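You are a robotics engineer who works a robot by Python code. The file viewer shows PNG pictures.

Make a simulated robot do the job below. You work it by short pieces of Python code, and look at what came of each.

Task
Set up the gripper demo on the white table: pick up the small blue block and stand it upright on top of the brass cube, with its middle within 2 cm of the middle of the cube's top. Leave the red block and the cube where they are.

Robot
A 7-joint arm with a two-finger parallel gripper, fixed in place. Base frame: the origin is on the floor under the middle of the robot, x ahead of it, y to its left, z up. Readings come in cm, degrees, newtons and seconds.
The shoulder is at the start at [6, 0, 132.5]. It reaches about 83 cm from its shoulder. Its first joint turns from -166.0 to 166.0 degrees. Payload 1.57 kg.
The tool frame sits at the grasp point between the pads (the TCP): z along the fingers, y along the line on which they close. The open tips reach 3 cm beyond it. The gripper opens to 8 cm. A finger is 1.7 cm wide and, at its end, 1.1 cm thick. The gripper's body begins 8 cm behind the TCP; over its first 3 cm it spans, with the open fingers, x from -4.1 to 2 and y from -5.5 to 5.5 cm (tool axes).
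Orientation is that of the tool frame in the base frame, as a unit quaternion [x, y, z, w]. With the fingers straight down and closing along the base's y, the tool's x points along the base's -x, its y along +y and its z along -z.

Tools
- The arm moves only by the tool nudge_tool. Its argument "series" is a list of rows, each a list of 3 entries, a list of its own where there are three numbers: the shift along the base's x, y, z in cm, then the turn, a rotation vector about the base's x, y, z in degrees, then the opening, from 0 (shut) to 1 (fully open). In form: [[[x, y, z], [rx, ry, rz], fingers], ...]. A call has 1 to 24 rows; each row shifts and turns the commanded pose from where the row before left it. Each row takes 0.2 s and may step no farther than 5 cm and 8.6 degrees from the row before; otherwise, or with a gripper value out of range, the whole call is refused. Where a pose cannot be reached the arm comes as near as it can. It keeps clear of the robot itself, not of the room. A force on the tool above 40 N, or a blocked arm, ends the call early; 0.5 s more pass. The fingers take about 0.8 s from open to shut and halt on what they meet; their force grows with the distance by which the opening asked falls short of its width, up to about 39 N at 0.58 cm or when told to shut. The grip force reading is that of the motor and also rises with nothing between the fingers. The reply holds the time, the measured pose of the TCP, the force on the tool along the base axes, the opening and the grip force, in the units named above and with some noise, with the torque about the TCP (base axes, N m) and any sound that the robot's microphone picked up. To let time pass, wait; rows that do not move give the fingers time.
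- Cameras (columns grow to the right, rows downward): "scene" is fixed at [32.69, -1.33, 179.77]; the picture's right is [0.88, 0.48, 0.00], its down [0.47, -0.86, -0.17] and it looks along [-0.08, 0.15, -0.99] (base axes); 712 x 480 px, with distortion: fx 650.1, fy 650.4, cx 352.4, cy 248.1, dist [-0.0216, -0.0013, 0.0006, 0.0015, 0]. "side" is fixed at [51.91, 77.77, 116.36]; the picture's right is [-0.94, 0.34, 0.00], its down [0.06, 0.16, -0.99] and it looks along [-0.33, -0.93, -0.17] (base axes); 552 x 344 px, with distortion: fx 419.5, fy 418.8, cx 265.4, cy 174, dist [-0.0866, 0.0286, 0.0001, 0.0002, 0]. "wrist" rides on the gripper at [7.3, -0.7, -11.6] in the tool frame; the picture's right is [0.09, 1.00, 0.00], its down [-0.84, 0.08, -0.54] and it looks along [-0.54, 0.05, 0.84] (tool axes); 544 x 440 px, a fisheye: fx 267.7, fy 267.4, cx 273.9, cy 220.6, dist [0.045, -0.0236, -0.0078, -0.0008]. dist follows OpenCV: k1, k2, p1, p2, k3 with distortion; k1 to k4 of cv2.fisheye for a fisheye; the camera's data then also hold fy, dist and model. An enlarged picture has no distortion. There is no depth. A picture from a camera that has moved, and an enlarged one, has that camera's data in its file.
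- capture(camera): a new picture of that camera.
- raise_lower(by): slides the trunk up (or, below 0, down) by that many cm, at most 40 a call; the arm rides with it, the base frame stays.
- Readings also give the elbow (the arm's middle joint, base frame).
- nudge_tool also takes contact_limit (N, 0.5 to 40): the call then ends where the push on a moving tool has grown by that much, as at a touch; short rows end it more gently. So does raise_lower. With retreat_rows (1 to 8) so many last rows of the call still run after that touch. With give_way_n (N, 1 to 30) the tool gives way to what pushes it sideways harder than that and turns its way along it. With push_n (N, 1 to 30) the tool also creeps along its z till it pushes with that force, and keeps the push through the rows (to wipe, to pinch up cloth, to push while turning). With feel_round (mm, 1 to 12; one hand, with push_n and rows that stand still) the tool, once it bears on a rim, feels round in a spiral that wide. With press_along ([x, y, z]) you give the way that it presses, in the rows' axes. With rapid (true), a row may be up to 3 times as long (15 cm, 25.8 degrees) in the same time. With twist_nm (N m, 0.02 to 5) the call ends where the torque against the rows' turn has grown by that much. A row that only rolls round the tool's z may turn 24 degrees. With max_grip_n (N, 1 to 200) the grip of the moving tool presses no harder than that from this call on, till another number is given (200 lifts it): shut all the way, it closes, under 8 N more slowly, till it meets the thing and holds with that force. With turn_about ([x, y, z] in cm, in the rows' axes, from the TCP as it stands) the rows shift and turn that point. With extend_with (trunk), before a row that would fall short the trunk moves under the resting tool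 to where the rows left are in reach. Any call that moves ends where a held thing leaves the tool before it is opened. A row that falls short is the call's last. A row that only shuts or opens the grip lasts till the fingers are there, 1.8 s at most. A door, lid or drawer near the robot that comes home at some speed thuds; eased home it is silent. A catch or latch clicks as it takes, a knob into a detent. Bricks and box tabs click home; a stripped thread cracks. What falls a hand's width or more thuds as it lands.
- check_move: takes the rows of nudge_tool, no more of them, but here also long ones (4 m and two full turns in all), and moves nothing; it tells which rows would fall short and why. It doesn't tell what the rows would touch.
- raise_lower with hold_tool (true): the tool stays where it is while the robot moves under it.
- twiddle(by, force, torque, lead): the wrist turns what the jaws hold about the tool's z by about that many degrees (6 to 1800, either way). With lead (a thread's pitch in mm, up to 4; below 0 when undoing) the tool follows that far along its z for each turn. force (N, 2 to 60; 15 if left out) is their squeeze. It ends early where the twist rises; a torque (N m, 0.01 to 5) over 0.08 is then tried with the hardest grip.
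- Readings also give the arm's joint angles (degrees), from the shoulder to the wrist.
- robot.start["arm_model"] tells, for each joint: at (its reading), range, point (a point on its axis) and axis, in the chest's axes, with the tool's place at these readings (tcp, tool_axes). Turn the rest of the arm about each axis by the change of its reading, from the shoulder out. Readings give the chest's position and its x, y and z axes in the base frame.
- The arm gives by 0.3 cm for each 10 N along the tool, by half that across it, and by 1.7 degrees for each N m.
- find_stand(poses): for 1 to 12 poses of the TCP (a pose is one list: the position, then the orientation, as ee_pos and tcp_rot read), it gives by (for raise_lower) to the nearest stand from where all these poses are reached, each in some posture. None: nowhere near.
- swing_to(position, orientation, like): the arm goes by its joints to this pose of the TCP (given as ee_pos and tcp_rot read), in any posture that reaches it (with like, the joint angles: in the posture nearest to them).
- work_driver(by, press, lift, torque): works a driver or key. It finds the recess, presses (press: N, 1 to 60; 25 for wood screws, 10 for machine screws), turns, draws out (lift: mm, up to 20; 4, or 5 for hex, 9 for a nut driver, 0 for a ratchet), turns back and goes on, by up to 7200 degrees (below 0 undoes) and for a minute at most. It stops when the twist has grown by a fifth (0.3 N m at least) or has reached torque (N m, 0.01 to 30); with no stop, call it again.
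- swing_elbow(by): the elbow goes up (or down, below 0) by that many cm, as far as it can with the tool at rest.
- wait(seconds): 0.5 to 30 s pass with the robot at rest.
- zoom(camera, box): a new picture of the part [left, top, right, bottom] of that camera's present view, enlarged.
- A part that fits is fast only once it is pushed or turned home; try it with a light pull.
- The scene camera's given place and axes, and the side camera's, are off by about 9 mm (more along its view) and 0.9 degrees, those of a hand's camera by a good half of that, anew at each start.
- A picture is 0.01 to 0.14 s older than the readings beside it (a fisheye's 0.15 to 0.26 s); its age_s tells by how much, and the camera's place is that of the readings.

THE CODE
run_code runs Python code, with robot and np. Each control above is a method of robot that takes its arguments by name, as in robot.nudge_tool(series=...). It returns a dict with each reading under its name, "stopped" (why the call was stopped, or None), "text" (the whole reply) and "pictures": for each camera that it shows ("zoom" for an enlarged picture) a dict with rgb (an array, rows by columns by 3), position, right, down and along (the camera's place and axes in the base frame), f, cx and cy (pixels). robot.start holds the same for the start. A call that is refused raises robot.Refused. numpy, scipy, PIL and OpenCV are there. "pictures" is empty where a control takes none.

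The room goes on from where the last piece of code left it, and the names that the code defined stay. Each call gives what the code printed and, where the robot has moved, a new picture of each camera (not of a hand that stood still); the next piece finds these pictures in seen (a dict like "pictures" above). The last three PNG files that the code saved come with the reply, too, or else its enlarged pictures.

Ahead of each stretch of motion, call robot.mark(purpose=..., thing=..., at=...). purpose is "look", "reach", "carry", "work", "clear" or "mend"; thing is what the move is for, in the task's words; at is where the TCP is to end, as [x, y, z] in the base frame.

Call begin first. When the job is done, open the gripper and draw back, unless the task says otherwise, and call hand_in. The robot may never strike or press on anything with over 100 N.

Request:
begin()

```text
The code runs in /workdir/runs/start0.
time_s: 0.0
ee_pos: [32.88, 36.91, 112.51]
tcp_rot: [0.001, 1.0, 0.0, 0.0]
ft_force: [-0.4, 0.2, -0.8]
moment: [0.01, 0.03, 0.0]
width: 8.01
finger_force: 0.0
joint angles: [-94.5, 69.5, 64.0, 92.6, -68.5, -115.2, 11.6]
elbow: [6.38, 28.73, 123.1]
trunk travel left (down, up): [-70.0, 29.0]
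chest position: [-0.06, 0.11, 132.49]
chest axes: [[1.0, 0.0004, 0.0], [-0.0004, 1.0, 0.0], [0.0, 0.0, 1.0]]
at 0 s; pictures: scene, wrist, side
```

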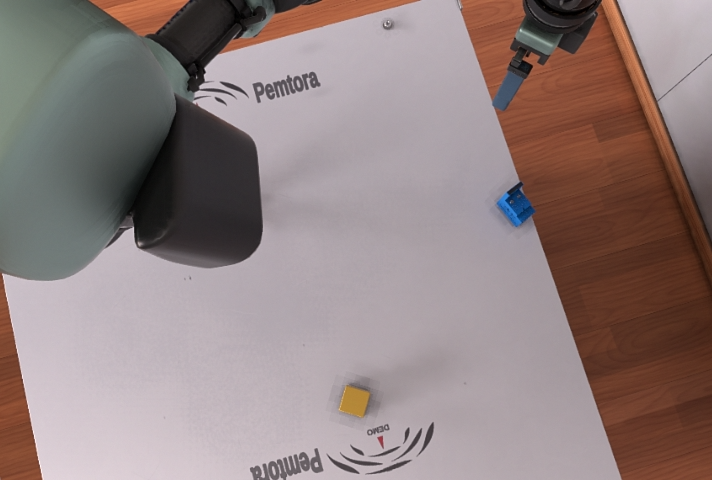

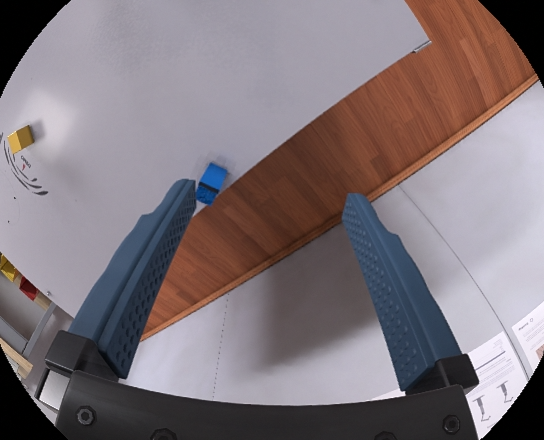

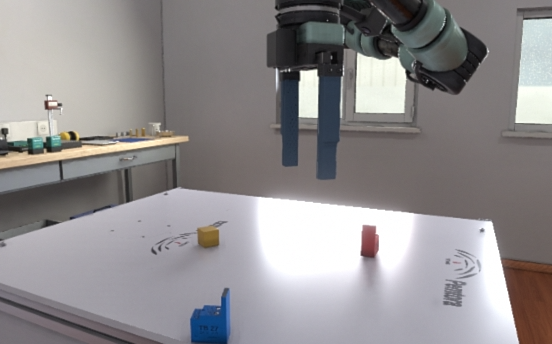

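```python
print(robot.start.keys())
print(robot.start['text'])
print(robot.start['arm_model'])
for k,v in robot.start['pictures'].items():
    print(k,{a:b for a,b in v.items() if a!='rgb'})
z1=robot.zoom(camera='scene',box=[476,165,556,245])
z2=robot.zoom(camera='side',box=[170,274,250,344])
z3=robot.zoom(camera='wrist',box=[170,145,250,225])
for z in (z1,z2,z3):
    print({a:b for a,b in z['pictures']['zoom'].items() if a!='rgb'}, z['pictures']['zoom']['rgb'].shape)
```

```text
dict_keys(['stopped', 'text', 'time_s', 'ee_pos', 'tcp_rot', 'ft_force', 'moment', 'width', 'finger_force', 'joint angles', 'elbow', 'trunk travel left (down, up)', 'chest position', 'chest axes', 'pictures', 'arm_model'])
time_s: 0.0
ee_pos: [32.88, 36.91, 112.51]
tcp_rot: [0.001, 1.0, 0.0, 0.0]
ft_force: [-0.4, 0.2, -0.8]
moment: [0.01, 0.03, 0.0]
width: 8.01
finger_force: 0.0
joint angles: [-94.5, 69.5, 64.0, 92.6, -68.5, -115.2, 11.6]
elbow: [6.38, 28.73, 123.1]
trunk travel left (down, up): [-70.0, 29.0]
chest position: [-0.06, 0.11, 132.49]
chest axes: [[1.0, 0.0004, 0.0], [-0.0004, 1.0, 0.0], [0.0, 0.0, 1.0]]
{'at': [-94.52, 69.49, 64.05, 92.56, -68.49, -115.17, 11.58], 'range': [[-164.0, 164.0], [-66.0, 124.0], [-147.0, 147.0], [2.0, 147.0], [-164.0, 164.0], [-115.0, 115.0], [-172.0, 172.0]], 'point': [[6.0, 0.0, 9.0], [6.0, 0.0, 0.0], [5.34, 8.4, -3.15], [6.46, 28.69, -9.27], [14.87, 33.28, -6.19], [32.96, 36.99, 2.48], [32.96, 36.99, -4.52]], 'axis': [[0.0, 0.0, -1.0], [0.9969, 0.0788, 0.0], [-0.0738, 0.9337, -0.3504], [0.4611, -0.2796, -0.8421], [0.8867, 0.1818, 0.4251], [0.2009, -0.9796, -0.0001], [-0.0001, 0.0001, -1.0]], 'slides': [False, False, False, False, False, False, False], 'tcp': [32.95, 36.99, -20.02], 'tool_axes': [[-1.0, -0.0002, 0.0001], [-0.0002, 1.0, 0.0001], [-0.0001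, 0.0001, -1.0]]}
scene {'position': array([ 32.69,  -1.33, 179.77]), 'right': array([0.877 , 0.4805, 0.    ]), 'down': array([ 0.4739, -0.8648, -0.1661]), 'along': array([-0.0798,  0.1456, -0.9861]), 'f': 650.1, 'cx': 352.4, 'cy': 248.1, 'fy': 650.4, 'dist': array([-0.0216, -0.0013,  0.0006,  0.0015,  0.    ]), 'model': 'radial', 'age_s': 0.063}
wrist {'position': array([ 25.6 ,  36.24, 124.05]), 'right': array([-9.230e-02,  9.957e-01,  1.000e-04]), 'down': array([0.8372, 0.0775, 0.5413]), 'along': array([ 0.539 ,  0.0501, -0.8408]), 'f': 267.7, 'cx': 273.9, 'cy': 220.6, 'fy': 267.4, 'dist': array([ 0.045 , -0.0236, -0.0078, -0.0008]), 'model': 'fisheye', 'age_s': 0.172}
side {'position': array([ 51.91,  77.77, 116.36]), 'right': array([-0.9408,  0.339 ,  0.    ]), 'down': array([ 0.0565,  0.1567, -0.986 ]), 'along': array([-0.3342, -0.9277, -0.1666]), 'f': 419.5, 'cx': 265.4, 'cy': 174.0, 'fy': 418.8, 'dist': array([-0.0866,  0.0286,  0.0001,  0.0002,  0.    ]), 'model': 'radial', 'age_s': 0.076}
{'position': array([ 32.69,  -1.33, 179.77]), 'right': array([0.877 , 0.4805, 0.    ]), 'down': array([ 0.4739, -0.8648, -0.1661]), 'along': array([-0.0798,  0.1456, -0.9861]), 'f': 3905.0, 'cx': -627.3, 'cy': 499.7, 'age_s': 0.063} (481, 712, 3)
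{'position': array([ 51.91,  77.77, 116.36]), 'right': array([-0.9408,  0.339 ,  0.    ]), 'down': array([ 0.0565,  0.1567, -0.986 ]), 'along': array([-0.3342, -0.9277, -0.1666]), 'f': 1997.8, 'cx': 544.2, 'cy': -479.4, 'age_s': 0.076} (347, 552, 3)
{'position': array([ 25.6 ,  36.24, 124.05]), 'right': array([-9.230e-02,  9.957e-01,  1.000e-04]), 'down': array([0.8372, 0.0775, 0.5413]), 'along': array([ 0.539 ,  0.0501, -0.8408]), 'f': 1663.9, 'cx': 692.7, 'cy': 509.9, 'age_s': 0.172} (544, 544, 3)
at 0 s; pictures: 002_zoom.png, 003_zoom.png, 004_zoom.png
```

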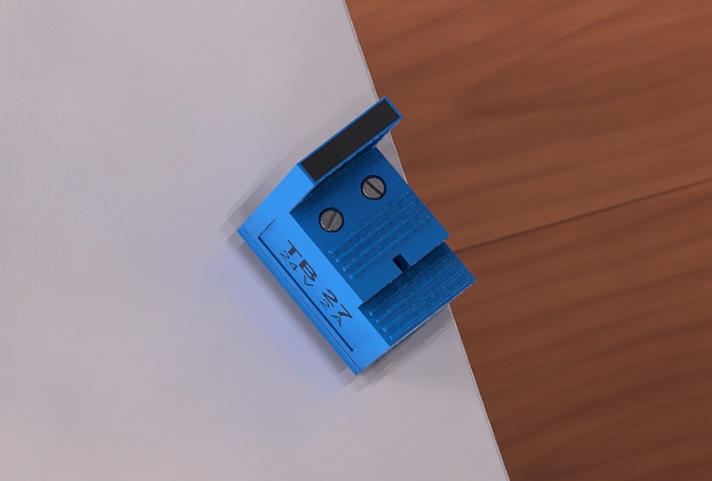

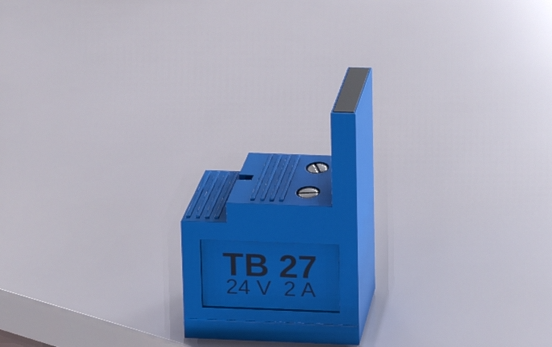

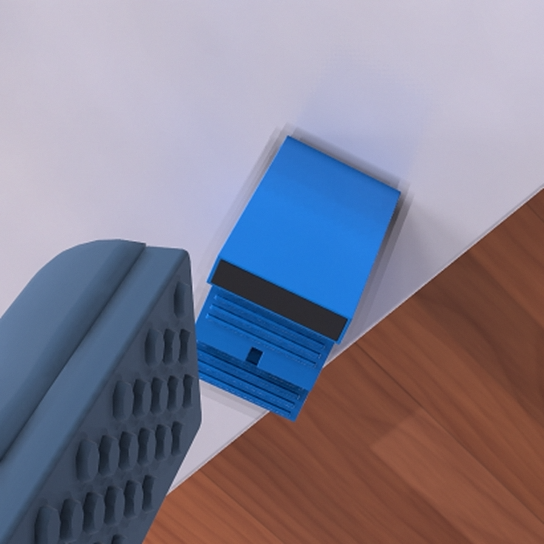

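```python
z4=robot.zoom(camera='scene',box=[314,361,394,441])
z5=robot.zoom(camera='side',box=[175,210,245,260])
z6=robot.zoom(camera='side',box=[335,215,405,265])
for z in (z4,z5,z6):
    print({a:b for a,b in z['pictures']['zoom'].items() if a!='rgb'}, z['pictures']['zoom']['rgb'].shape)
```

```text
{'position': array([ 32.69,  -1.33, 179.77]), 'right': array([0.877 , 0.4805, 0.    ]), 'down': array([ 0.4739, -0.8648, -0.1661]), 'along': array([-0.0798,  0.1456, -0.9861]), 'f': 3896.8, 'cx': 346.8, 'cy': -676.4, 'age_s': 0.063} (481, 712, 3)
{'position': array([ 51.91,  77.77, 116.36]), 'right': array([-0.9408,  0.339 ,  0.    ]), 'down': array([ 0.0565,  0.1567, -0.986 ]), 'along': array([-0.3342, -0.9277, -0.1666]), 'f': 2866.9, 'cx': 657.1, 'cy': -247.0, 'age_s': 0.076} (347, 552, 3)
{'position': array([ 51.91,  77.77, 116.36]), 'right': array([-0.9408,  0.339 ,  0.    ]), 'down': array([ 0.0565,  0.1567, -0.986 ]), 'along': array([-0.3342, -0.9277, -0.1666]), 'f': 2842.2, 'cx': -439.6, 'cy': -279.4, 'age_s': 0.076} (347, 552, 3)
at 0 s; pictures: 005_zoom.png, 006_zoom.png, 007_zoom.png
```

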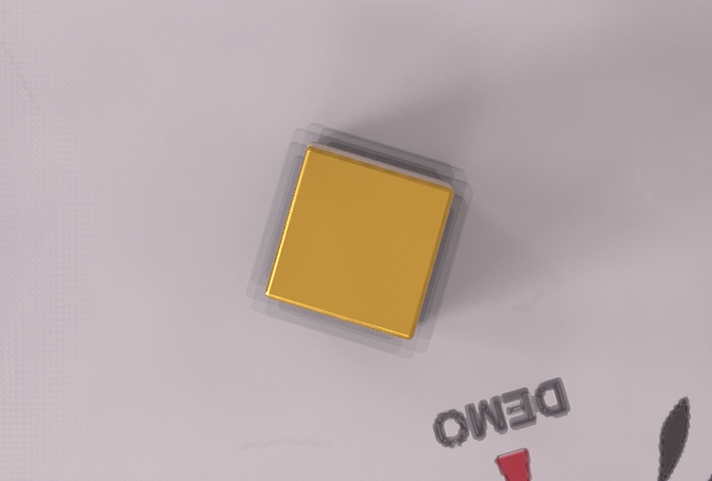

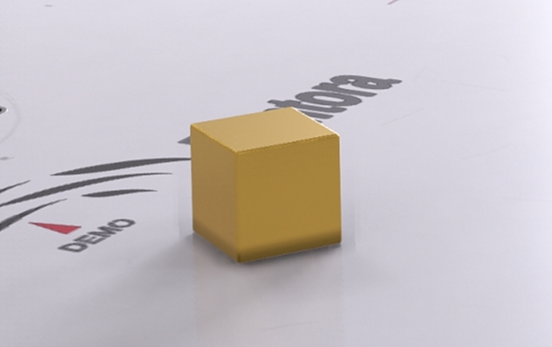

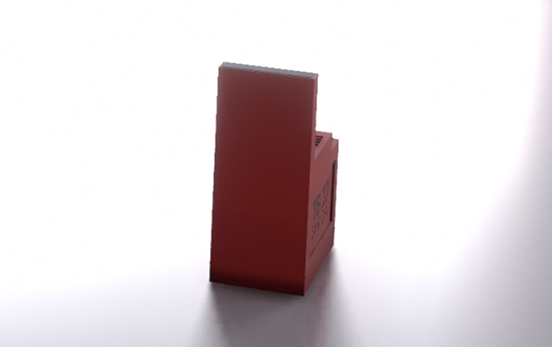

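```python
import cv2
from scipy.spatial.transform import Rotation as Rot
def ray(p,uv):
    if 'model' in p and p.get('dist') is not None:
        K=np.array([[p['f'],0,p['cx']],[0,p.get('fy',p['f']),p['cy']],[0,0,1.]])
        pt=np.array([[uv]],float)
        if p['model']=='fisheye': n=cv2.fisheye.undistortPoints(pt,K,np.array(p['dist'],float))[0,0]
        else: n=cv2.undistortPoints(pt,K,np.array(p['dist'],float))[0,0]
    else:
        n=[(uv[0]-p['cx'])/p['f'],(uv[1]-p['cy'])/p['f']]
    d=n[0]*np.array(p['right'])+n[1]*np.array(p['down'])+np.array(p['along'])
    return np.array(p['position'],float),d/np.linalg.norm(d)
def tri(obs):
    A=np.zeros((3,3));b=np.zeros(3);R=[]
    for p,uv in obs:
        o,d=ray(p,uv);M=np.eye(3)-np.outer(d,d);A+=M;b+=M@o;R.append((M,o))
    x=np.linalg.solve(A,b)
    return x,[round(float(np.linalg.norm(M@(x-o))),2) for M,o in R]
def onz(p,uv,z):
    o,d=ray(p,uv);return o+d*(z-o[2])/d[2]
Z=lambda z:z['pictures']['zoom']
S,D,W=Z(z1),Z(z2),Z(z3)
np.set_printoptions(precision=2,suppress=True)
pts={'A':[(299,164),(371,68),(219,257)],'B':[(386,97),(355,112),(349,321)],'C':[(402,117),(331,112),(339,345)],'D':[(316,184),(348,68),(207,283)],
'botA':[(238,231),(375,287),(288,136)],'botB':[None,(359,345),(401,192)],'step+y':[(476,281),(181,220),(295,421)],'step-y':[(391,346),(205,171),None]}
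for k,v in pts.items():
    obs=[(c,u) for c,u in zip((S,D,W),v) if u]
    print(k,tri(obs), [tri([obs[i],obs[j]])[0] for i in range(len(obs)) for j in range(i)])
S2,D2=Z(z4),Z(z5)
# cube top
for a,b in [((309,146),(339,135)),((455,189),(235,152)),((412,339),(190,125)),((266,296),(295,107))]:
    print(tri([(S2,a),(D2,b)]))
```

```text
A (array([39.94, 28.41, 93.16]), [0.54, 0.86, 0.43]) [array([39.86, 28.66, 92.98]), array([40.3 , 28.21, 93.47]), array([39.64, 28.38, 93.18])]
B (array([41.04, 30.87, 93.18]), [0.49, 0.87, 0.42]) [array([40.91, 31.03, 92.98]), array([41.45, 30.68, 93.32]), array([40.75, 30.96, 93.29])]
C (array([41.6 , 30.64, 93.17]), [0.47, 0.85, 0.42]) [array([41.45, 30.77, 92.96]), array([42.  , 30.46, 93.32]), array([41.32, 30.74, 93.29])]
D (array([40.51, 28.15, 93.17]), [0.52, 0.86, 0.46]) [array([40.42, 28.42, 92.96]), array([40.84, 27.95, 93.55]), array([40.22, 28.11, 93.17])]
botA (array([39.91, 28.42, 86.7 ]), [0.61, 0.81, 0.33]) [array([39.86, 28.63, 86.59]), array([40.28, 28.25, 86.81]), array([39.57, 28.4 , 86.72])]
botB (array([40.7 , 31.01, 86.75]), [0.53, 0.53]) [array([40.7 , 31.01, 86.75])]
step+y (array([45.25, 29.01, 90.1 ]), [0.43, 0.88, 0.48]) [array([45.09, 29.14, 89.84]), array([45.61, 28.82, 90.39]), array([44.98, 29.12, 90.22])]
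step-y (array([44.03, 26.77, 89.85]), [0.63, 0.63]) [array([44.03, 26.77, 89.85])]
(array([33.11, -4.82, 90.36]), [0.62, 0.62])
(array([36.44, -4.09, 90.41]), [0.61, 0.61])
(array([37.16, -7.43, 90.37]), [0.61, 0.61])
(array([33.79, -8.15, 90.39]), [0.68, 0.68])
at 0 s; pictures: none, as the robot has not moved
```

```python
print('red',onz(Z(z6),(210,282),86.8),onz(Z(z6),(304,295),86.8),onz(Z(z6),(333,243),86.8))
z7=robot.zoom(camera='scene',box=[466,40,556,120])
z8=robot.zoom(camera='side',box=[260,120,360,190])
z9=robot.zoom(camera='wrist',box=[150,120,400,300])
def proj(p,X):
    X=np.atleast_2d(X)-np.array(p['position'])
    c=np.stack([X@p['right'],X@p['down'],X@p['along']],1)
    if p.get('model') is None:
        return np.stack([p['f']*c[:,0]/c[:,2]+p['cx'],p['f']*c[:,1]/c[:,2]+p['cy']],1)
    K=np.array([[p['f'],0,p['cx']],[0,p.get('fy',p['f']),p['cy']],[0,0,1.]])
    if p['model']=='fisheye':
        return cv2.fisheye.projectPoints(c[None],np.zeros(3),np.zeros(3),K,np.array(p['dist'],float))[0][0]
    return cv2.projectPoints(c,np.zeros(3),np.zeros(3),K,np.array(p['dist'],float))[0][:,0]
tcp=np.array(robot.start['ee_pos'])
tips=np.array([tcp+[sx*.85,sy*y,-3] for sy in(-1,1) for y in (4,5.1) for sx in(-1,1)])
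for z in (z7,z8,z9):
    print(np.c_[tips,proj(Z(z),tips)])
```

```text
red [ 7.89 10.75 86.8 ] [ 5.94 12.54 86.8 ] [ 2.66  9.21 86.8 ]
[[ 32.03  32.91 109.51 236.22 293.26]
 [ 33.73  32.91 109.51 315.64 333.61]
 [ 32.03  31.81 109.51 210.38 340.92]
 [ 33.73  31.81 109.51 289.92 381.45]
 [ 32.03  40.91 109.51 420.84 -47.33]
 [ 33.73  40.91 109.51 499.36  -8.21]
 [ 32.03  42.01 109.51 445.78 -93.34]
 [ 33.73  42.01 109.51 524.18 -54.39]]
[[ 32.03  32.91 109.51 201.44 209.01]
 [ 33.73  32.91 109.51 135.59 212.38]
 [ 32.03  31.81 109.51 183.23 203.14]
 [ 33.73  31.81 109.51 118.52 206.38]
 [ 32.03  40.91 109.51 360.48 260.27]
 [ 33.73  40.91 109.51 285.01 264.96]
 [ 32.03  42.01 109.51 386.86 268.77]
 [ 33.73  42.01 109.51 309.85 273.7 ]]
[[ 32.03  32.91 109.51 138.11 204.68]
 [ 33.73  32.91 109.51 140.44 254.75]
 [ 32.03  31.81 109.51 100.88 201.49]
 [ 33.73  31.81 109.51 105.31 251.9 ]
 [ 32.03  40.91 109.51 401.1  227.21]
 [ 33.73  40.91 109.51 389.07 274.85]
 [ 32.03  42.01 109.51 436.23 230.22]
 [ 33.73  42.01 109.51 422.34 277.54]]
at 0 s; pictures: 008_zoom.png, 009_zoom.png, 010_zoom.png
```

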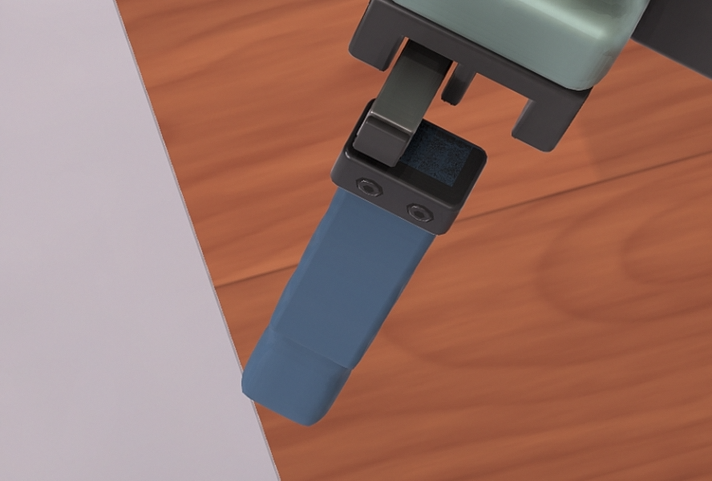

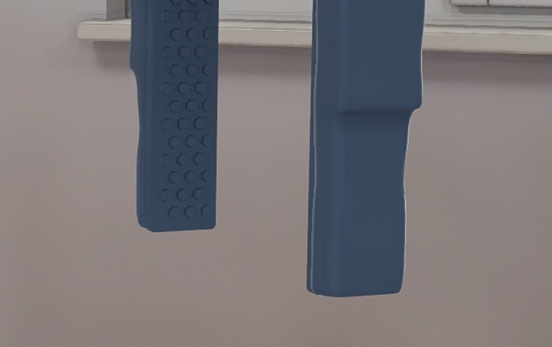

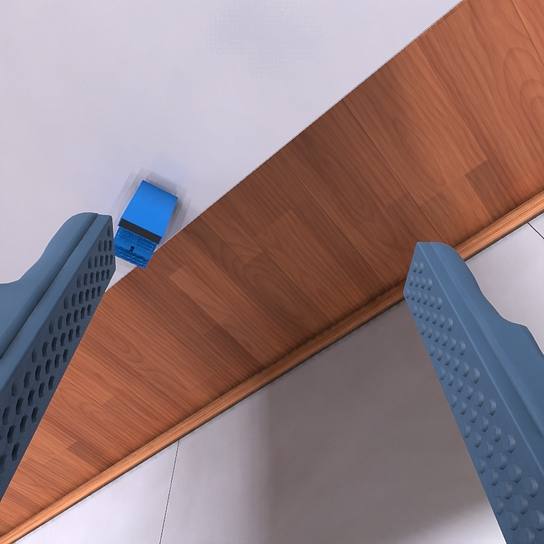

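```python
for yaw2 in (0,36):
    r=robot.check_move(series=[[[9.5,-8.2,-12.5],[0,0,-24],1],[[0,0,-9.3],[0,0,0],1],[[0,0,9],[0,0,0],0.3],[[-7.4,-34.8,0],[0,0,yaw2],0.3],[[0,0,-5.5],[0,0,0],0.3],[[0,0,12],[0,0,0],1]])
    print(r['text'])
print(proj(robot.start['pictures']['wrist'],tips))
```

```text
every row is in reach
every row is in reach
[[208.23 174.55]
 [208.92 199.5 ]
 [190.52 173.5 ]
 [192.03 198.31]
 [340.5  185.73]
 [334.9  209.63]
 [357.34 187.58]
 [351.07 211.08]]
at 0 s; pictures: scene, wrist, side
```

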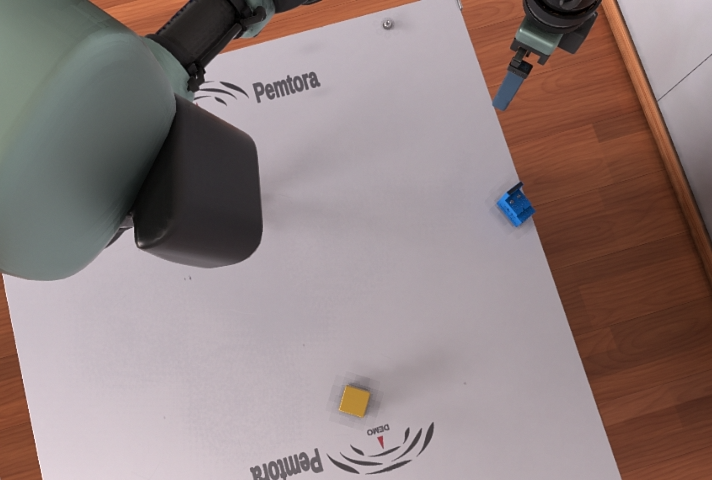

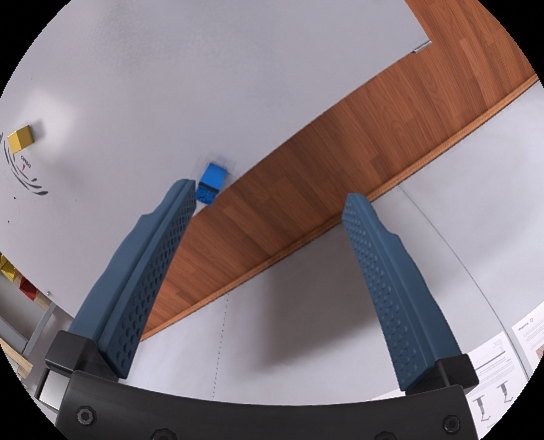

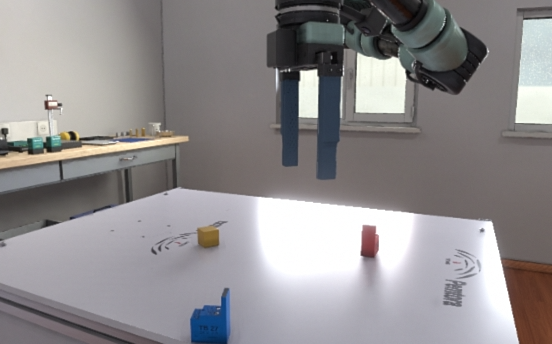

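```python
def ease(n):
    t=np.linspace(0,1,n+1); return t*t*(3-2*t)
def rows_line(dp,dyaw,g0,g1,n):
    s=ease(n); ds=np.diff(s)
    return [[(np.array(dp,float)*d).tolist(),[0,0,float(dyaw*d)],float(g0+(g1-g0)*q)] for d,q in zip(ds,s[1:])]
goal=np.array([42.1,28.9,99.5])
robot.mark(purpose='reach',thing='small blue block',at=[42.1,28.9,90.7])
r1=robot.nudge_tool(series=rows_line(goal-tcp,-24,1,1,8))
print(r1['text'])
```

```text
time_s: 2.0
ee_pos: [42.19, 28.85, 99.39]
tcp_rot: [0.208, 0.978, -0.001, -0.002]
ft_force: [0.7, -0.1, 0.3]
moment: [0.0, -0.02, -0.02]
width: 8.01
finger_force: 0.0
joint angles: [-83.7, 70.4, 87.9, 87.5, -70.4, -91.4, 20.7]
elbow: [12.2, 27.71, 122.37]
joints allow a turn about the tool's z of: [150.0, -210.0]
trunk travel left (down, up): [-70.0, 29.0]
chest position: [-0.07, -0.03, 132.24]
chest axes: [[1.0, 0.0, -0.0001], [0.0, 1.0, 0.0], [0.0001, 0.0, 1.0]]
at 2 s; pictures: scene, wrist, side
```

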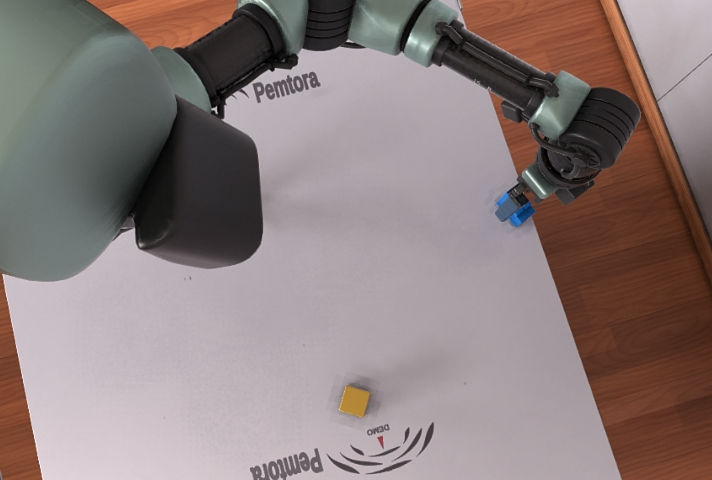

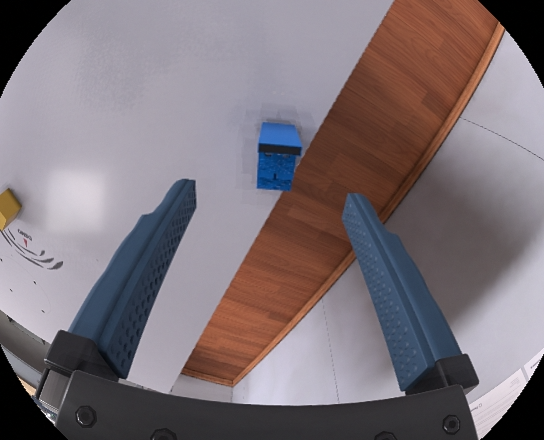

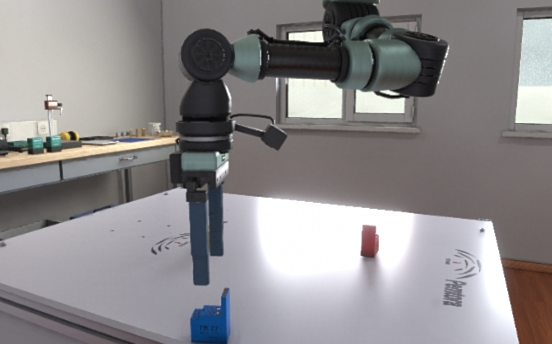

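```python
seen1=dict(seen)
za=robot.zoom(camera='wrist',box=[235,110,325,200])
zb=robot.zoom(camera='side',box=[150,240,280,344])
zc=robot.zoom(camera='scene',box=[476,165,556,245])
for z in (za,zb,zc):
    print({a:b for a,b in z['pictures']['zoom'].items() if a!='rgb'}, z['pictures']['zoom']['rgb'].shape)
```

```text
{'position': array([ 35.29,  31.26, 111.14]), 'right': array([ 0.32,  0.95, -0.  ]), 'down': array([ 0.8 , -0.27,  0.54]), 'along': array([ 0.51, -0.17, -0.84]), 'f': 1495.3, 'cx': 234.9, 'cy': 659.0, 'age_s': 0.172} (544, 544, 3)
{'position': array([ 51.91,  77.77, 116.36]), 'right': array([-0.94,  0.34,  0.  ]), 'down': array([ 0.06,  0.16, -0.99]), 'along': array([-0.33, -0.93, -0.17]), 'f': 1352.6, 'cx': 442.0, 'cy': -213.8, 'age_s': 0.075} (347, 552, 3)
{'position': array([ 32.69,  -1.33, 179.77]), 'right': array([0.88, 0.48, 0.  ]), 'down': array([ 0.47, -0.86, -0.17]), 'along': array([-0.08,  0.15, -0.99]), 'f': 3905.0, 'cx': -627.3, 'cy': 499.7, 'age_s': 0.063} (481, 712, 3)
at 2 s; pictures: 016_zoom.png, 017_zoom.png, 018_zoom.png
```

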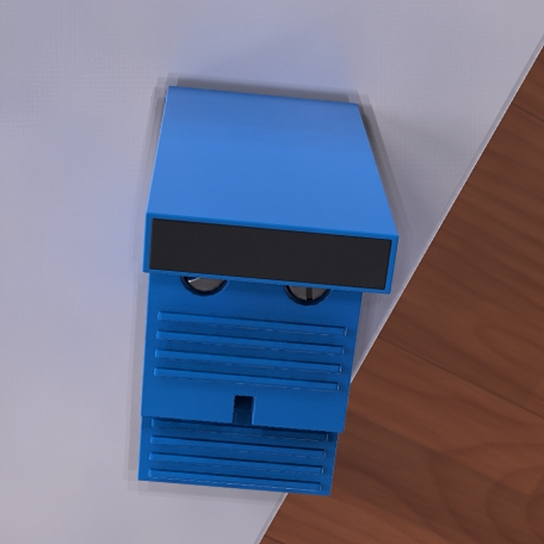

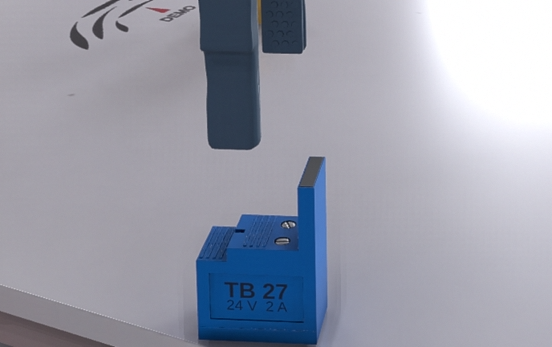

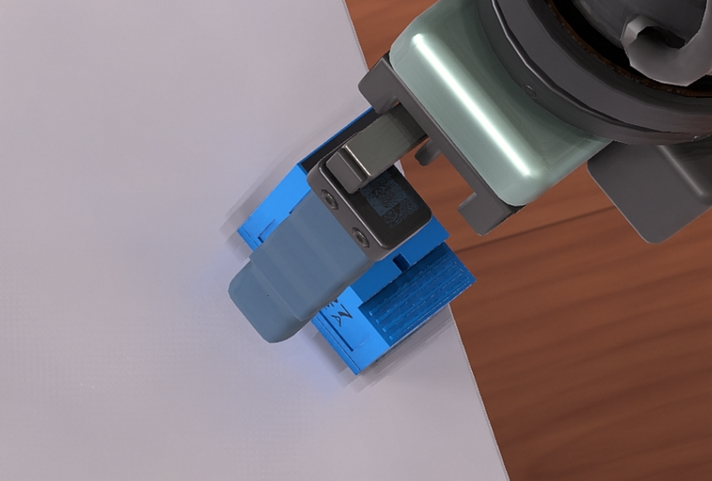

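```python
from scipy.optimize import least_squares
def corr(p,c):
    q=dict(p); R=np.stack([p['right'],p['down'],p['along']],1).astype(float)
    R2=R@Rot.from_rotvec(np.radians(c[3:])).as_matrix()
    q['position']=np.array(p['position'])+R@c[:3]; q['right'],q['down'],q['along']=R2.T
    return q
def toolpt(r,v): return np.array(r['ee_pos'])+Rot.from_quat(r['tcp_rot']).apply(v)
r0=robot.start
names='bx by byaw tz w L H tf hs cx cy cyaw cs g go hw tip'.split()
x0=np.array([42.4,28.8,-24,86.8,2.7,4.5,6.45,.6,3.2,35.1,-6.1,12.4,3.4,4.3,5.3,.8,3.0])
def bp(P,k):
    L,w,H,tf,hs=P['L']/2,P['w']/2,P['H'],P['tf'],P['hs']
    v={'A':[-L,-w,H],'B':[-L,w,H],'C':[-L+tf,w,H],'D':[-L+tf,-w,H],'botA':[-L,-w,0],'botB':[-L,w,0],'botC':[L,w,0],'botD':[L,-w,0],'step+y':[L,w,hs],'step-y':[L,-w,hs]}[k]
    return Rot.from_euler('z',P['byaw'],degrees=True).apply(v)+[P['bx'],P['by'],P['tz']]
def cp(P,k):
    s=P['cs']/2
    return Rot.from_euler('z',P['cyaw'],degrees=True).apply([k[0]*s,k[1]*s,k[2]*2*s])+[P['cx'],P['cy'],P['tz']]
OBS=[]  # cam, pic, fn, uv, sigma
def addb(cam,pic,d,s=2):
    for k,uv in d.items(): OBS.append((cam,pic,(lambda P,k=k:bp(P,k)),uv,s))
def addc(cam,pic,d,s=2.5):
    for k,uv in d.items(): OBS.append((cam,pic,(lambda P,k=k:cp(P,k)),uv,s))
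def addf(cam,pic,r,d,s=4):
    for (sx,sy,o),uv in d.items(): OBS.append((cam,pic,(lambda P,sx=sx,sy=sy,o=o:toolpt(r,[sx*P['hw'],sy*(P['go'] if o else P['g']),P['tip']])),uv,s))
addb(0,S,{'A':(299,164),'B':(386,97),'C':(402,117),'D':(316,184),'botA':(238,231),'botD':(357,375),'step+y':(476,281),'step-y':(391,346)})
addb(1,D,{'A':(371,68),'B':(355,112),'C':(331,112),'D':(348,68),'botA':(375,287),'botB':(359,345),'botC':(185,338),'step+y':(181,220),'step-y':(205,171)})
addb(2,W,{'A':(219,257),'B':(349,321),'C':(339,345),'D':(207,283),'botA':(288,136),'botB':(401,192),'step+y':(295,421)})
addb(2,Z(za),{'A':(146,212),'B':(399,234),'C':(390,293),'D':(143,272),'botA':(168,86),'botB':(358,104),'step+y':(331,495),'step-y':(138,480)})
addc(0,S2,{(-1,1,1):(308,144),(1,1,1):(456,188),(1,-1,1):(413,340),(-1,-1,1):(265,297)})
addc(1,D2,{(-1,1,1):(339,135),(1,1,1):(235,152),(1,-1,1):(190,125),(-1,-1,1):(295,107),(1,1,0):(238,264),(-1,1,0):(342,244),(1,-1,0):(193,232)})
addf(2,Z(z9),r0,{(1,-1,0):(112,215),(-1,-1,0):(116,268),(1,1,0):(416,243),(-1,1,0):(404,291)},2)
addf(1,Z(z8),r0,{(-1,-1,0):(153,231),(1,-1,0):(215,228),(-1,1,0):(307,291),(-1,1,1):(322,296),(1,1,1):(402,292)})
addf(1,Z(zb),r1,{(-1,1,1):(208,148),(1,1,1):(252,150),(-1,-1,0):(263,52),(1,-1,0):(303,53)},3)
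addf(0,Z(z7),r0,{(1,-1,1):(241,392),(-1,-1,1):(316,427)},5)
addf(0,Z(zc),r1,{(1,-1,1):(227,292),(-1,-1,1):(277,345)},5)
sig=np.array([.6,.6,.9,.6,.6,.6]*2+[.3,.3,.5,.35,.35,.35])
def res(x):
    P=dict(zip(names,x[18:])); out=[x[:18]/sig,[(P['tip']-3)/.1]]
    for cam,pic,fn,uv,s in OBS:
        out.append((proj(corr(pic,x[6*cam:6*cam+6]),fn(P))[0]-uv)/s)
    return np.concatenate(out)
def solve():
    s=least_squares(res,np.r_[np.zeros(18),x0],loss='soft_l1')
    sd=np.sqrt(np.diag(np.linalg.inv(s.jac.T@s.jac)))
    print(s.x[:18].reshape(3,6)); print({n:(round(a,2),round(b,2)) for n,a,b in zip(names,s.x[18:].tolist(),sd[18:].tolist())})
    print('rms',np.sqrt(np.mean(s.fun**2)),'max',np.abs(s.fun).max())
    return s
sol=solve(); P=dict(zip(names,sol.x[18:]))
```

```text
[[-0.8  -0.08 -2.08  0.21 -0.02 -0.52]
 [-0.04 -0.62 -0.27 -0.19 -0.46  0.04]
 [ 0.02 -0.57  1.67  0.08  0.43 -0.43]]
{'bx': (42.39, 0.04), 'by': (29.17, 0.04), 'byaw': (-23.22, 0.26), 'tz': (87.04, 0.15), 'w': (2.7, 0.02), 'L': (4.63, 0.03), 'H': (6.43, 0.05), 'tf': (0.63, 0.02), 'hs': (3.3, 0.05), 'cx': (35.2, 0.17), 'cy': (-6.59, 0.21), 'cyaw': (12.74, 0.67), 'cs': (3.51, 0.03), 'g': (4.15, 0.04), 'go': (5.03, 0.09), 'hw': (0.82, 0.02), 'tip': (2.99, 0.1)}
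rms 0.6435052591774199 max 3.341402190739922
at 2 s; pictures: none, as the robot has not moved
```

```python
g=np.array([42.2,29.25,90.75])
robot.mark(purpose='reach',thing='small blue block',at=g.tolist())
r2=robot.nudge_tool(series=rows_line(g-np.array(r1['ee_pos']),0.8,1,0.7,6))
print(r2['text'])
if r2['stopped'] is None and np.linalg.norm(r2['ft_force'])<3:
    r3=robot.nudge_tool(series=[[[0,0,0],[0,0,0],0]],max_grip_n=20)
    print(r3['text'])
```

```text
time_s: 3.9
ee_pos: [42.16, 29.31, 90.84]
tcp_rot: [0.203, 0.979, 0.001, 0.0]
ft_force: [0.1, -0.4, 0.3]
moment: [0.04, 0.01, 0.0]
width: 5.57
finger_force: 0.0
joint angles: [-82.1, 63.1, 93.2, 78.4, -64.0, -82.0, 24.6]
elbow: [12.5, 25.96, 118.88]
joints allow a turn about the tool's z of: [150.0, -220.0]
trunk travel left (down, up): [-70.0, 29.0]
chest position: [-0.03, -0.02, 132.53]
chest axes: [[1.0, 0.0, 0.0], [0.0, 1.0, 0.0], [0.0, 0.0, 1.0]]
time_s: 5.4
ee_pos: [42.16, 29.31, 90.83]
tcp_rot: [0.203, 0.979, 0.001, 0.0]
ft_force: [-0.3, -0.4, -0.5]
mean force: [0.21, 0.12, -0.06]
moment: [0.0, -0.02, 0.0]
width: 2.67
finger_force: 17.7
joint angles: [-82.2, 63.1, 93.2, 78.4, -64.0, -82.0, 24.5]
elbow: [12.5, 25.96, 118.88]
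joints allow a turn about the tool's z of: [150.0, -220.0]
trunk travel left (down, up): [-70.0, 29.0]
chest position: [-0.03, -0.02, 132.53]
chest axes: [[1.0, 0.0, 0.0], [0.0, 1.0, 0.0], [0.0, 0.0, 1.0]]
at 5 s; pictures: scene, wrist, side
```

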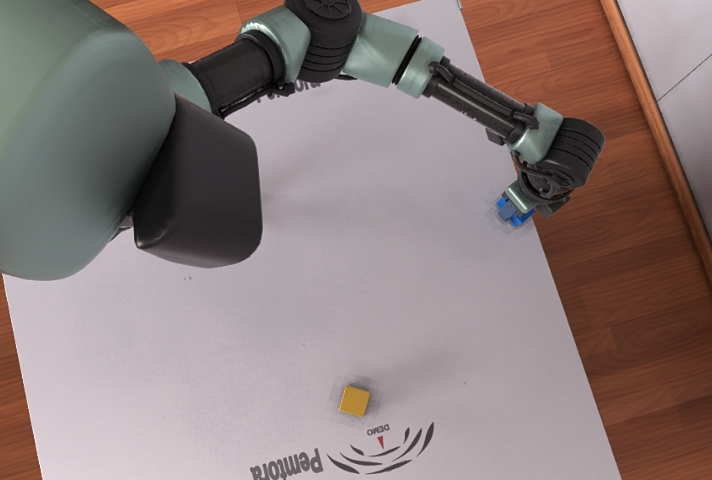

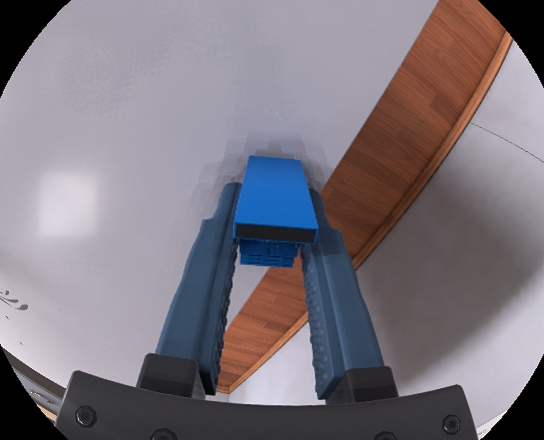

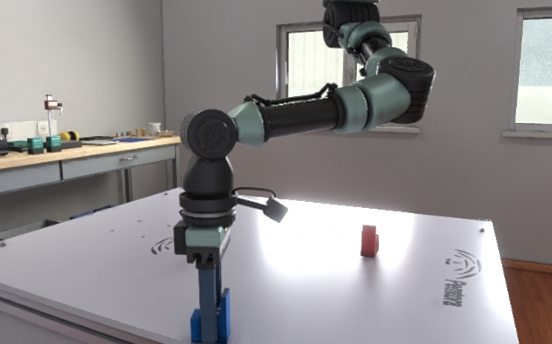

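```python
p0=np.array(r3['ee_pos']); p3=np.array([35.2,-6.55,96.8])
p1=p0+[0,0,13]; p2=p3+[0,0,5]
tt=np.linspace(0,1,400)[:,None]
B=(1-tt)**3*p0+3*(1-tt)**2*tt*p1+3*(1-tt)*tt**2*p2+tt**3*p3
al=np.r_[0,np.cumsum(np.linalg.norm(np.diff(B,axis=0),axis=1))]
n=17; s=ease(n)*al[-1]
pts_=np.stack([np.interp(s,al,B[:,i]) for i in range(3)],1)
fr=np.linalg.norm(pts_[:,:2]-p0[:2],axis=1)/np.linalg.norm((p3-p0)[:2])
rows=[[d.tolist(),[0,0,float(36*y)],0] for d,y in zip(np.diff(pts_,axis=0),np.diff(fr))]
print(pts_)
c=robot.check_move(series=rows); print(c['text'])
if 'every row is in reach' in c['text']:
    robot.mark(purpose='carry',thing='small blue block',at=[35.2,-6.55,94.3])
    r4=robot.nudge_tool(series=rows)
    print(r4['text'])
```

```text
[[ 42.16  29.31  90.83]
 [ 42.16  29.3   91.25]
 [ 42.12  29.12  92.42]
 [ 41.99  28.41  94.12]
 [ 41.69  26.87  95.95]
 [ 41.23  24.53  97.54]
 [ 40.66  21.59  98.79]
 [ 40.02  18.28  99.68]
 [ 39.33  14.75 100.27]
 [ 38.63  11.13 100.58]
 [ 37.94   7.55 100.64]
 [ 37.27   4.12 100.49]
 [ 36.66   0.96 100.14]
 [ 36.12  -1.82  99.61]
 [ 35.68  -4.09  98.92]
 [ 35.36  -5.71  98.09]
 [ 35.22  -6.47  97.21]
 [ 35.2   -6.55  96.8 ]]
every row is in reach
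time_s: 7.4
ee_pos: [40.31, 20.12, 99.15]
tcp_rot: [0.115, 0.993, -0.001, 0.002]
ft_force: [-0.6, -0.5, -0.5]
moment: [-0.02, 0.01, 0.01]
width: 0.8
finger_force: 0.0
joint angles: [-85.9, 64.7, 90.4, 105.5, -65.5, -96.1, -5.0]
elbow: [11.18, 26.57, 120.11]
joints allow a turn about the tool's z of: [180.0, -180.0]
trunk travel left (down, up): [-69.8, 29.2]
chest position: [0.09, 0.07, 132.54]
chest axes: [[1.0, 0.0, -0.0002], [0.0, 1.0, -0.001], [0.0002, 0.001, 1.0]]
stopped in row 8: the held thing left the tool; the commanded pose is now the measured one
at 8 s; pictures: scene, wrist, side
```

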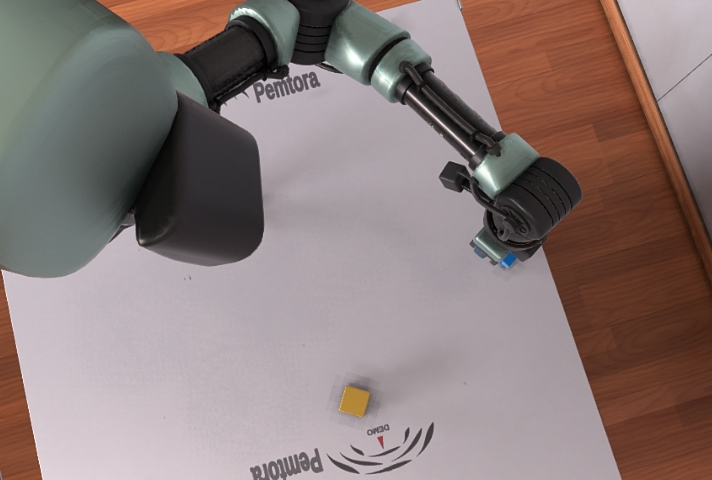

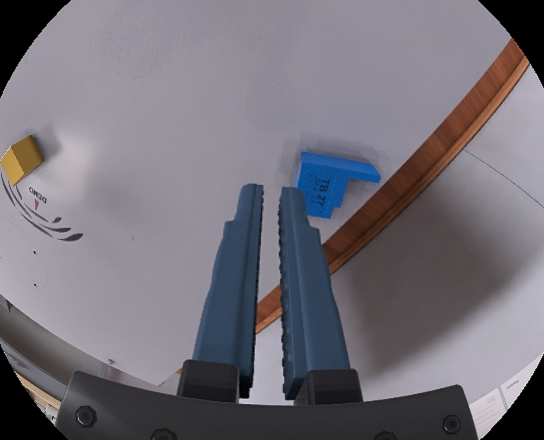

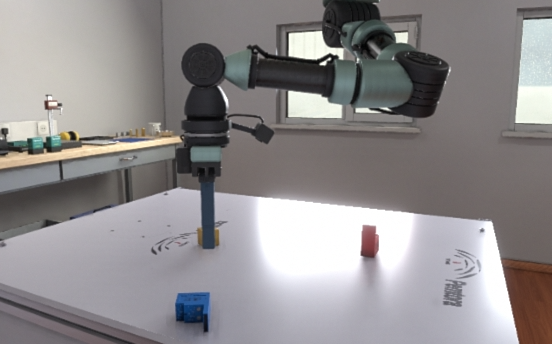

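```python
seen4=dict(seen)
zd=robot.zoom(camera='wrist',box=[280,130,390,240])
ze=robot.zoom(camera='side',box=[155,280,235,340])
zf=robot.zoom(camera='scene',box=[460,220,540,300])
for z in (zd,ze,zf):
    print({a:b for a,b in z['pictures']['zoom'].items() if a!='rgb'}, z['pictures']['zoom']['rgb'].shape)
print(zf['text'])
print(r4.keys())
```

```text
{'position': array([ 32.94,  20.89, 110.75]), 'right': array([ 0.14,  0.99, -0.  ]), 'down': array([ 0.83, -0.12,  0.54]), 'along': array([ 0.54, -0.08, -0.84]), 'f': 1197.5, 'cx': -27.7, 'cy': 448.9, 'age_s': 0.17} (544, 544, 3)
{'position': array([ 51.91,  77.77, 116.36]), 'right': array([-0.94,  0.34,  0.  ]), 'down': array([ 0.06,  0.16, -0.99]), 'along': array([-0.33, -0.93, -0.17]), 'f': 2320.0, 'cx': 671.6, 'cy': -590.8, 'age_s': 0.074} (347, 552, 3)
{'position': array([ 32.69,  -1.33, 179.77]), 'right': array([0.88, 0.48, 0.  ]), 'down': array([ 0.47, -0.86, -0.17]), 'along': array([-0.08,  0.15, -0.99]), 'f': 3905.0, 'cx': -531.0, 'cy': 169.2, 'age_s': 0.061} (481, 712, 3)
6.01 times; it has an f, cx and cy of its own
dict_keys(['stopped', 'text', 'time_s', 'ee_pos', 'tcp_rot', 'ft_force', 'moment', 'width', 'finger_force', 'joint angles', 'elbow', "joints allow a turn about the tool's z of", 'trunk travel left (down, up)', 'chest position', 'chest axes', 'stopped in row 8', 'pictures'])
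at 8 s; pictures: 025_zoom.png, 026_zoom.png, 027_zoom.png
```

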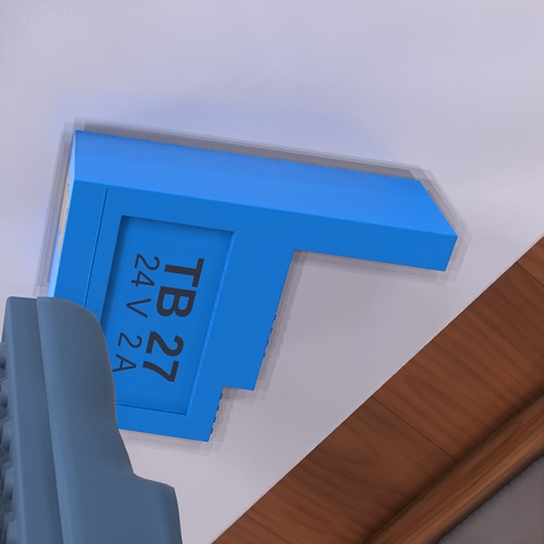

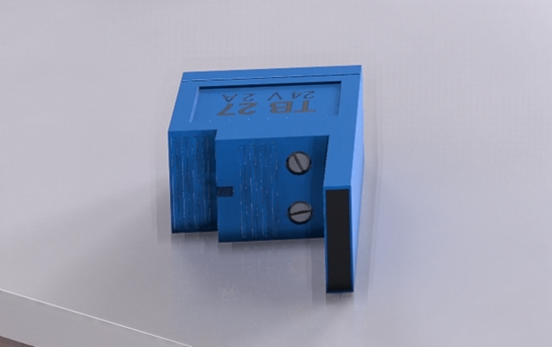

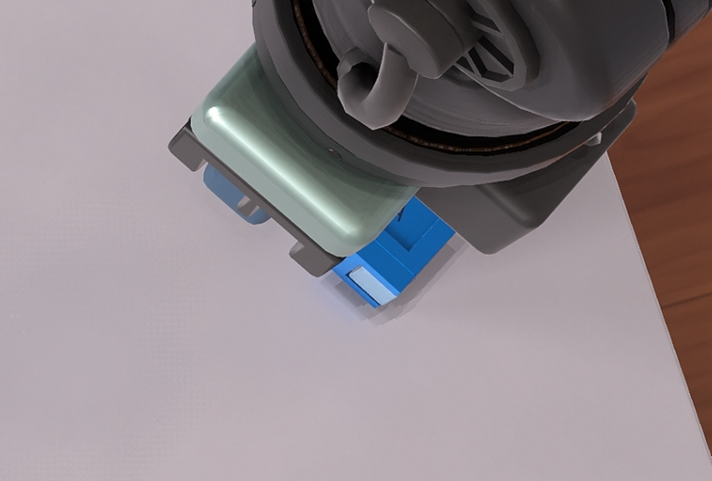

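```python
def bl(P,k):
    L,w,H,tf,hs=P['L']/2,P['w']/2,P['H'],P['tf'],P['hs']
    return np.array({'A':[-L,-w,H],'B':[-L,w,H],'C':[-L+tf,w,H],'D':[-L+tf,-w,H],'botA':[-L,-w,0],'botB':[-L,w,0],'botC':[L,w,0],'botD':[L,-w,0],'step+y':[L,w,hs],'step-y':[L,-w,hs]}[k])
def R2(P): return Rot.from_euler('z',P['lyaw'],degrees=True)*Rot.from_euler('x',-90,degrees=True)
def bp2(P,k): return R2(P).apply(bl(P,k))+[P['lx'],P['ly'],P['tz']+P['w']/2]
names=names[:17]+['lx','ly','lyaw']; x0=np.r_[x0[:17],42,21,-8]
def addl(cam,pic,d,s=2):
    for k,uv in d.items(): OBS.append((cam,pic,(lambda P,k=k:bp2(P,k)),uv,s))
addl(2,Z(zd),{'botA':(74,181),'botB':(76,130),'A':(458,235),'B':(421,181),'D':(445,271),'step-y':(208,441)})
addl(1,Z(ze),{'botA':(361,65),'botD':(183,72),'step-y':(168,131),'step+y':(172,233),'A':(351,186),'D':(324,187),'B':(353,292),'C':(327,293)})
addl(0,Z(zf),{'botD':(398,296),'botC':(379,308)})
sol=solve(); P=dict(zip(names,sol.x[18:]))
for k in ['A','D','botA','botD','step-y']: print(k,bp2(P,k))
zg=robot.zoom(camera='wrist',box=[0,120,80,200])
print({a:b for a,b in Z(zg).items() if a!='rgb'})
```

```text
[[-0.54 -0.84 -0.31 -0.04  0.09 -0.23]
 [-0.25 -0.74  0.27 -0.31 -0.18  0.23]
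 [ 0.12 -0.66  1.95 -0.11  0.07 -0.5 ]]
{'bx': (42.33, 0.05), 'by': (29.16, 0.04), 'byaw': (-23.35, 0.24), 'tz': (87.38, 0.16), 'w': (2.64, 0.02), 'L': (4.57, 0.03), 'H': (6.31, 0.04), 'tf': (0.61, 0.02), 'hs': (3.19, 0.04), 'cx': (35.11, 0.14), 'cy': (-5.78, 0.2), 'cyaw': (12.44, 0.65), 'cs': (3.44, 0.03), 'g': (4.07, 0.04), 'go': (4.93, 0.1), 'hw': (0.81, 0.03), 'tip': (2.99, 0.1), 'lx': (42.89, 0.06), 'ly': (21.09, 0.06), 'lyaw': (-15.39, 0.41)}
rms 1.1453492873497284 max 6.192354366950326
A [42.36 27.77 90.03]
D [42.95 27.61 90.03]
botA [40.69 21.69 90.03]
botD [45.09 20.48 90.03]
step-y [45.94 23.56 90.03]
{'position': array([ 32.94,  20.89, 110.75]), 'right': array([ 0.14,  0.99, -0.  ]), 'down': array([ 0.83, -0.12,  0.54]), 'along': array([ 0.54, -0.08, -0.84]), 'f': 601.9, 'cx': 1065.6, 'cy': 495.5, 'age_s': 0.17}
at 8 s; pictures: 028_zoom.png
```

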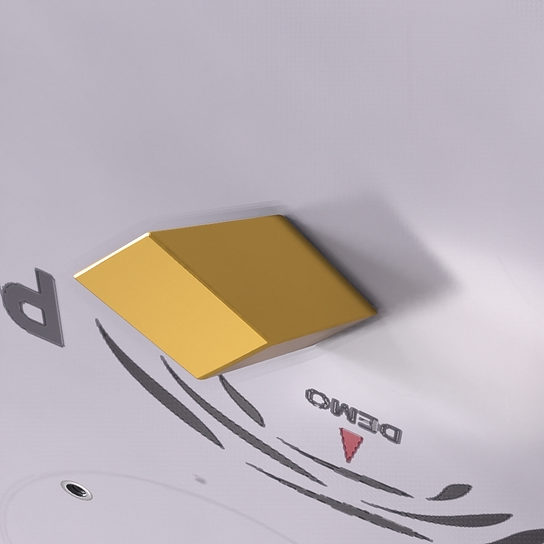

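```python
def R2(P): return Rot.from_euler('z',P['lyaw'],degrees=True)*Rot.from_euler('y',P['lp'],degrees=True)*Rot.from_euler('x',-90+P['lr'],degrees=True)
def bp2(P,k): return R2(P).apply(bl(P,k))+[P['lx'],P['ly'],P['tz']+P['w']/2+P['lz']]
names=names[:20]+['lz','lr','lp']; x0=np.r_[x0[:20],0,0,0]
addc(2,Z(zg),{(-1,1,1):(149,231),(-1,-1,1):(73,277),(1,-1,1):(201,381),(1,1,1):(268,345),(-1,1,0):(283,213),(1,1,0):(380,315)},5)
sol=solve(); P=dict(zip(names,sol.x[18:]))
for cam,pic,fn,uv,s in OBS:
    print(cam,uv,proj(corr(pic,sol.x[6*cam:6*cam+6]),fn(P))[0]-uv)
```

```text
[[-0.85 -0.36 -1.67  0.15  0.06 -0.21]
 [-0.28 -0.73 -0.1  -0.3  -0.16  0.2 ]
 [ 0.08 -0.66  1.94 -0.09  0.17 -0.28]]
{'bx': (42.38, 0.04), 'by': (29.15, 0.03), 'byaw': (-23.47, 0.23), 'tz': (87.09, 0.16), 'w': (2.66, 0.02), 'L': (4.61, 0.03), 'H': (6.47, 0.05), 'tf': (0.61, 0.02), 'hs': (3.32, 0.04), 'cx': (35.03, 0.07), 'cy': (-6.39, 0.16), 'cyaw': (12.49, 0.58), 'cs': (3.49, 0.03), 'g': (4.08, 0.04), 'go': (4.98, 0.09), 'hw': (0.81, 0.03), 'tip': (3.0, 0.1), 'lx': (42.94, 0.05), 'ly': (21.03, 0.05), 'lyaw': (-15.37, 0.32), 'lz': (0.06, 0.06), 'lr': (1.91, 0.6), 'lp': (-0.3, 0.46)}
rms 0.9955901213184363 max 5.24223447133059
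0 (299, 164) [-0.49  1.05]
0 (386, 97) [0.13 0.39]
0 (402, 117) [1.18 0.68]
0 (316, 184) [-0.47  1.46]
0 (238, 231) [-0.82  0.04]
0 (357, 375) [-0.33  0.18]
0 (476, 281) [ 0.52 -0.11]
0 (391, 346) [0.51 1.28]
1 (371, 68) [-0.71 -2.13]
1 (355, 112) [-0.5 -0.2]
1 (331, 112) [-0.43 -0.84]
1 (348, 68) [-0.48 -2.71]
1 (375, 287) [-0.23  1.19]
1 (359, 345) [ 0.54 -0.69]
1 (185, 338) [-0.17  0.25]
1 (181, 220) [-0.65  0.76]
1 (205, 171) [-0.72 -0.69]
2 (219, 257) [-0.84  1.25]
2 (349, 321) [ 1.83 -0.1 ]
2 (339, 345) [-0.63  1.15]
2 (207, 283) [-0.33  1.64]
2 (288, 136) [ 1.16 -0.84]
2 (401, 192) [ 0.02 -1.05]
2 (295, 421) [-1.1   1.31]
2 (146, 212) [-0.06  0.62]
2 (399, 234) [0.06 0.98]
2 (390, 293) [ 0.65 -1.13]
2 (143, 272) [-0.26 -1.59]
2 (168, 86) [ 1.9  -6.44]
2 (358, 104) [-0.4  -7.08]
2 (331, 495) [-0.92 -0.09]
2 (138, 480) [ 1.33 -0.38]
0 (308, 144) [0.46 1.04]
0 (456, 188) [-0.85  1.24]
0 (413, 340) [-0.71  0.35]
0 (265, 297) [-0.25 -1.4 ]
1 (339, 135) [ 1.6  -0.56]
1 (235, 152) [0.25 1.6 ]
1 (190, 125) [-0.93 -0.68]
1 (295, 107) [-3.03 -0.65]
1 (238, 264) [0.63 0.8 ]
1 (342, 244) [ 1.2  -0.54]
1 (193, 232) [-0.35  0.09]
2 (112, 215) [0.   0.89]
2 (116, 268) [-0.32  1.4 ]
2 (416, 243) [1.5  0.81]
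2 (404, 291) [-0.87  3.09]
1 (153, 231) [ 0.53 -0.01]
1 (215, 228) [ 1.   -0.75]
1 (307, 291) [ 0.51 -1.47]
1 (322, 296) [6.1  1.36]
1 (402, 292) [-0.92 -0.  ]
1 (208, 148) [1.26 4.29]
1 (252, 150) [2.95 3.5 ]
1 (263, 52) [-0.49  4.34]
1 (303, 53) [-1.93  4.15]
0 (241, 392) [-2.23 -3.13]
0 (316, 427) [-3.34  0.06]
0 (227, 292) [ 3.47 -5.32]
0 (277, 345) [-0.59 -1.56]
2 (74, 181) [2.11 0.79]
2 (76, 130) [-5.45  1.32]
2 (458, 235) [-0.26  0.79]
2 (421, 181) [-7.1  -0.49]
2 (445, 271) [ 0.1  -1.65]
2 (208, 441) [-0.55  0.58]
1 (361, 65) [4.32 3.52]
1 (183, 72) [3.42 2.35]
1 (168, 131) [0.65 0.42]
1 (172, 233) [0.01 0.38]
1 (351, 186) [-0.93 -1.32]
1 (324, 187) [-0.49 -1.36]
1 (353, 292) [-0.62 -0.54]
1 (327, 293) [-1.   -0.49]
0 (398, 296) [  3.29 -10.48]
0 (379, 308) [-0.65 -9.5 ]
2 (149, 231) [0.95 0.28]
2 (73, 277) [-0.45 -1.27]
2 (201, 381) [0.43 0.21]
2 (268, 345) [ 8.03 -0.26]
2 (283, 213) [ 2.01 -0.51]
2 (380, 315) [ 2.92 -2.84]
at 8 s; pictures: none, as the robot has not moved
```

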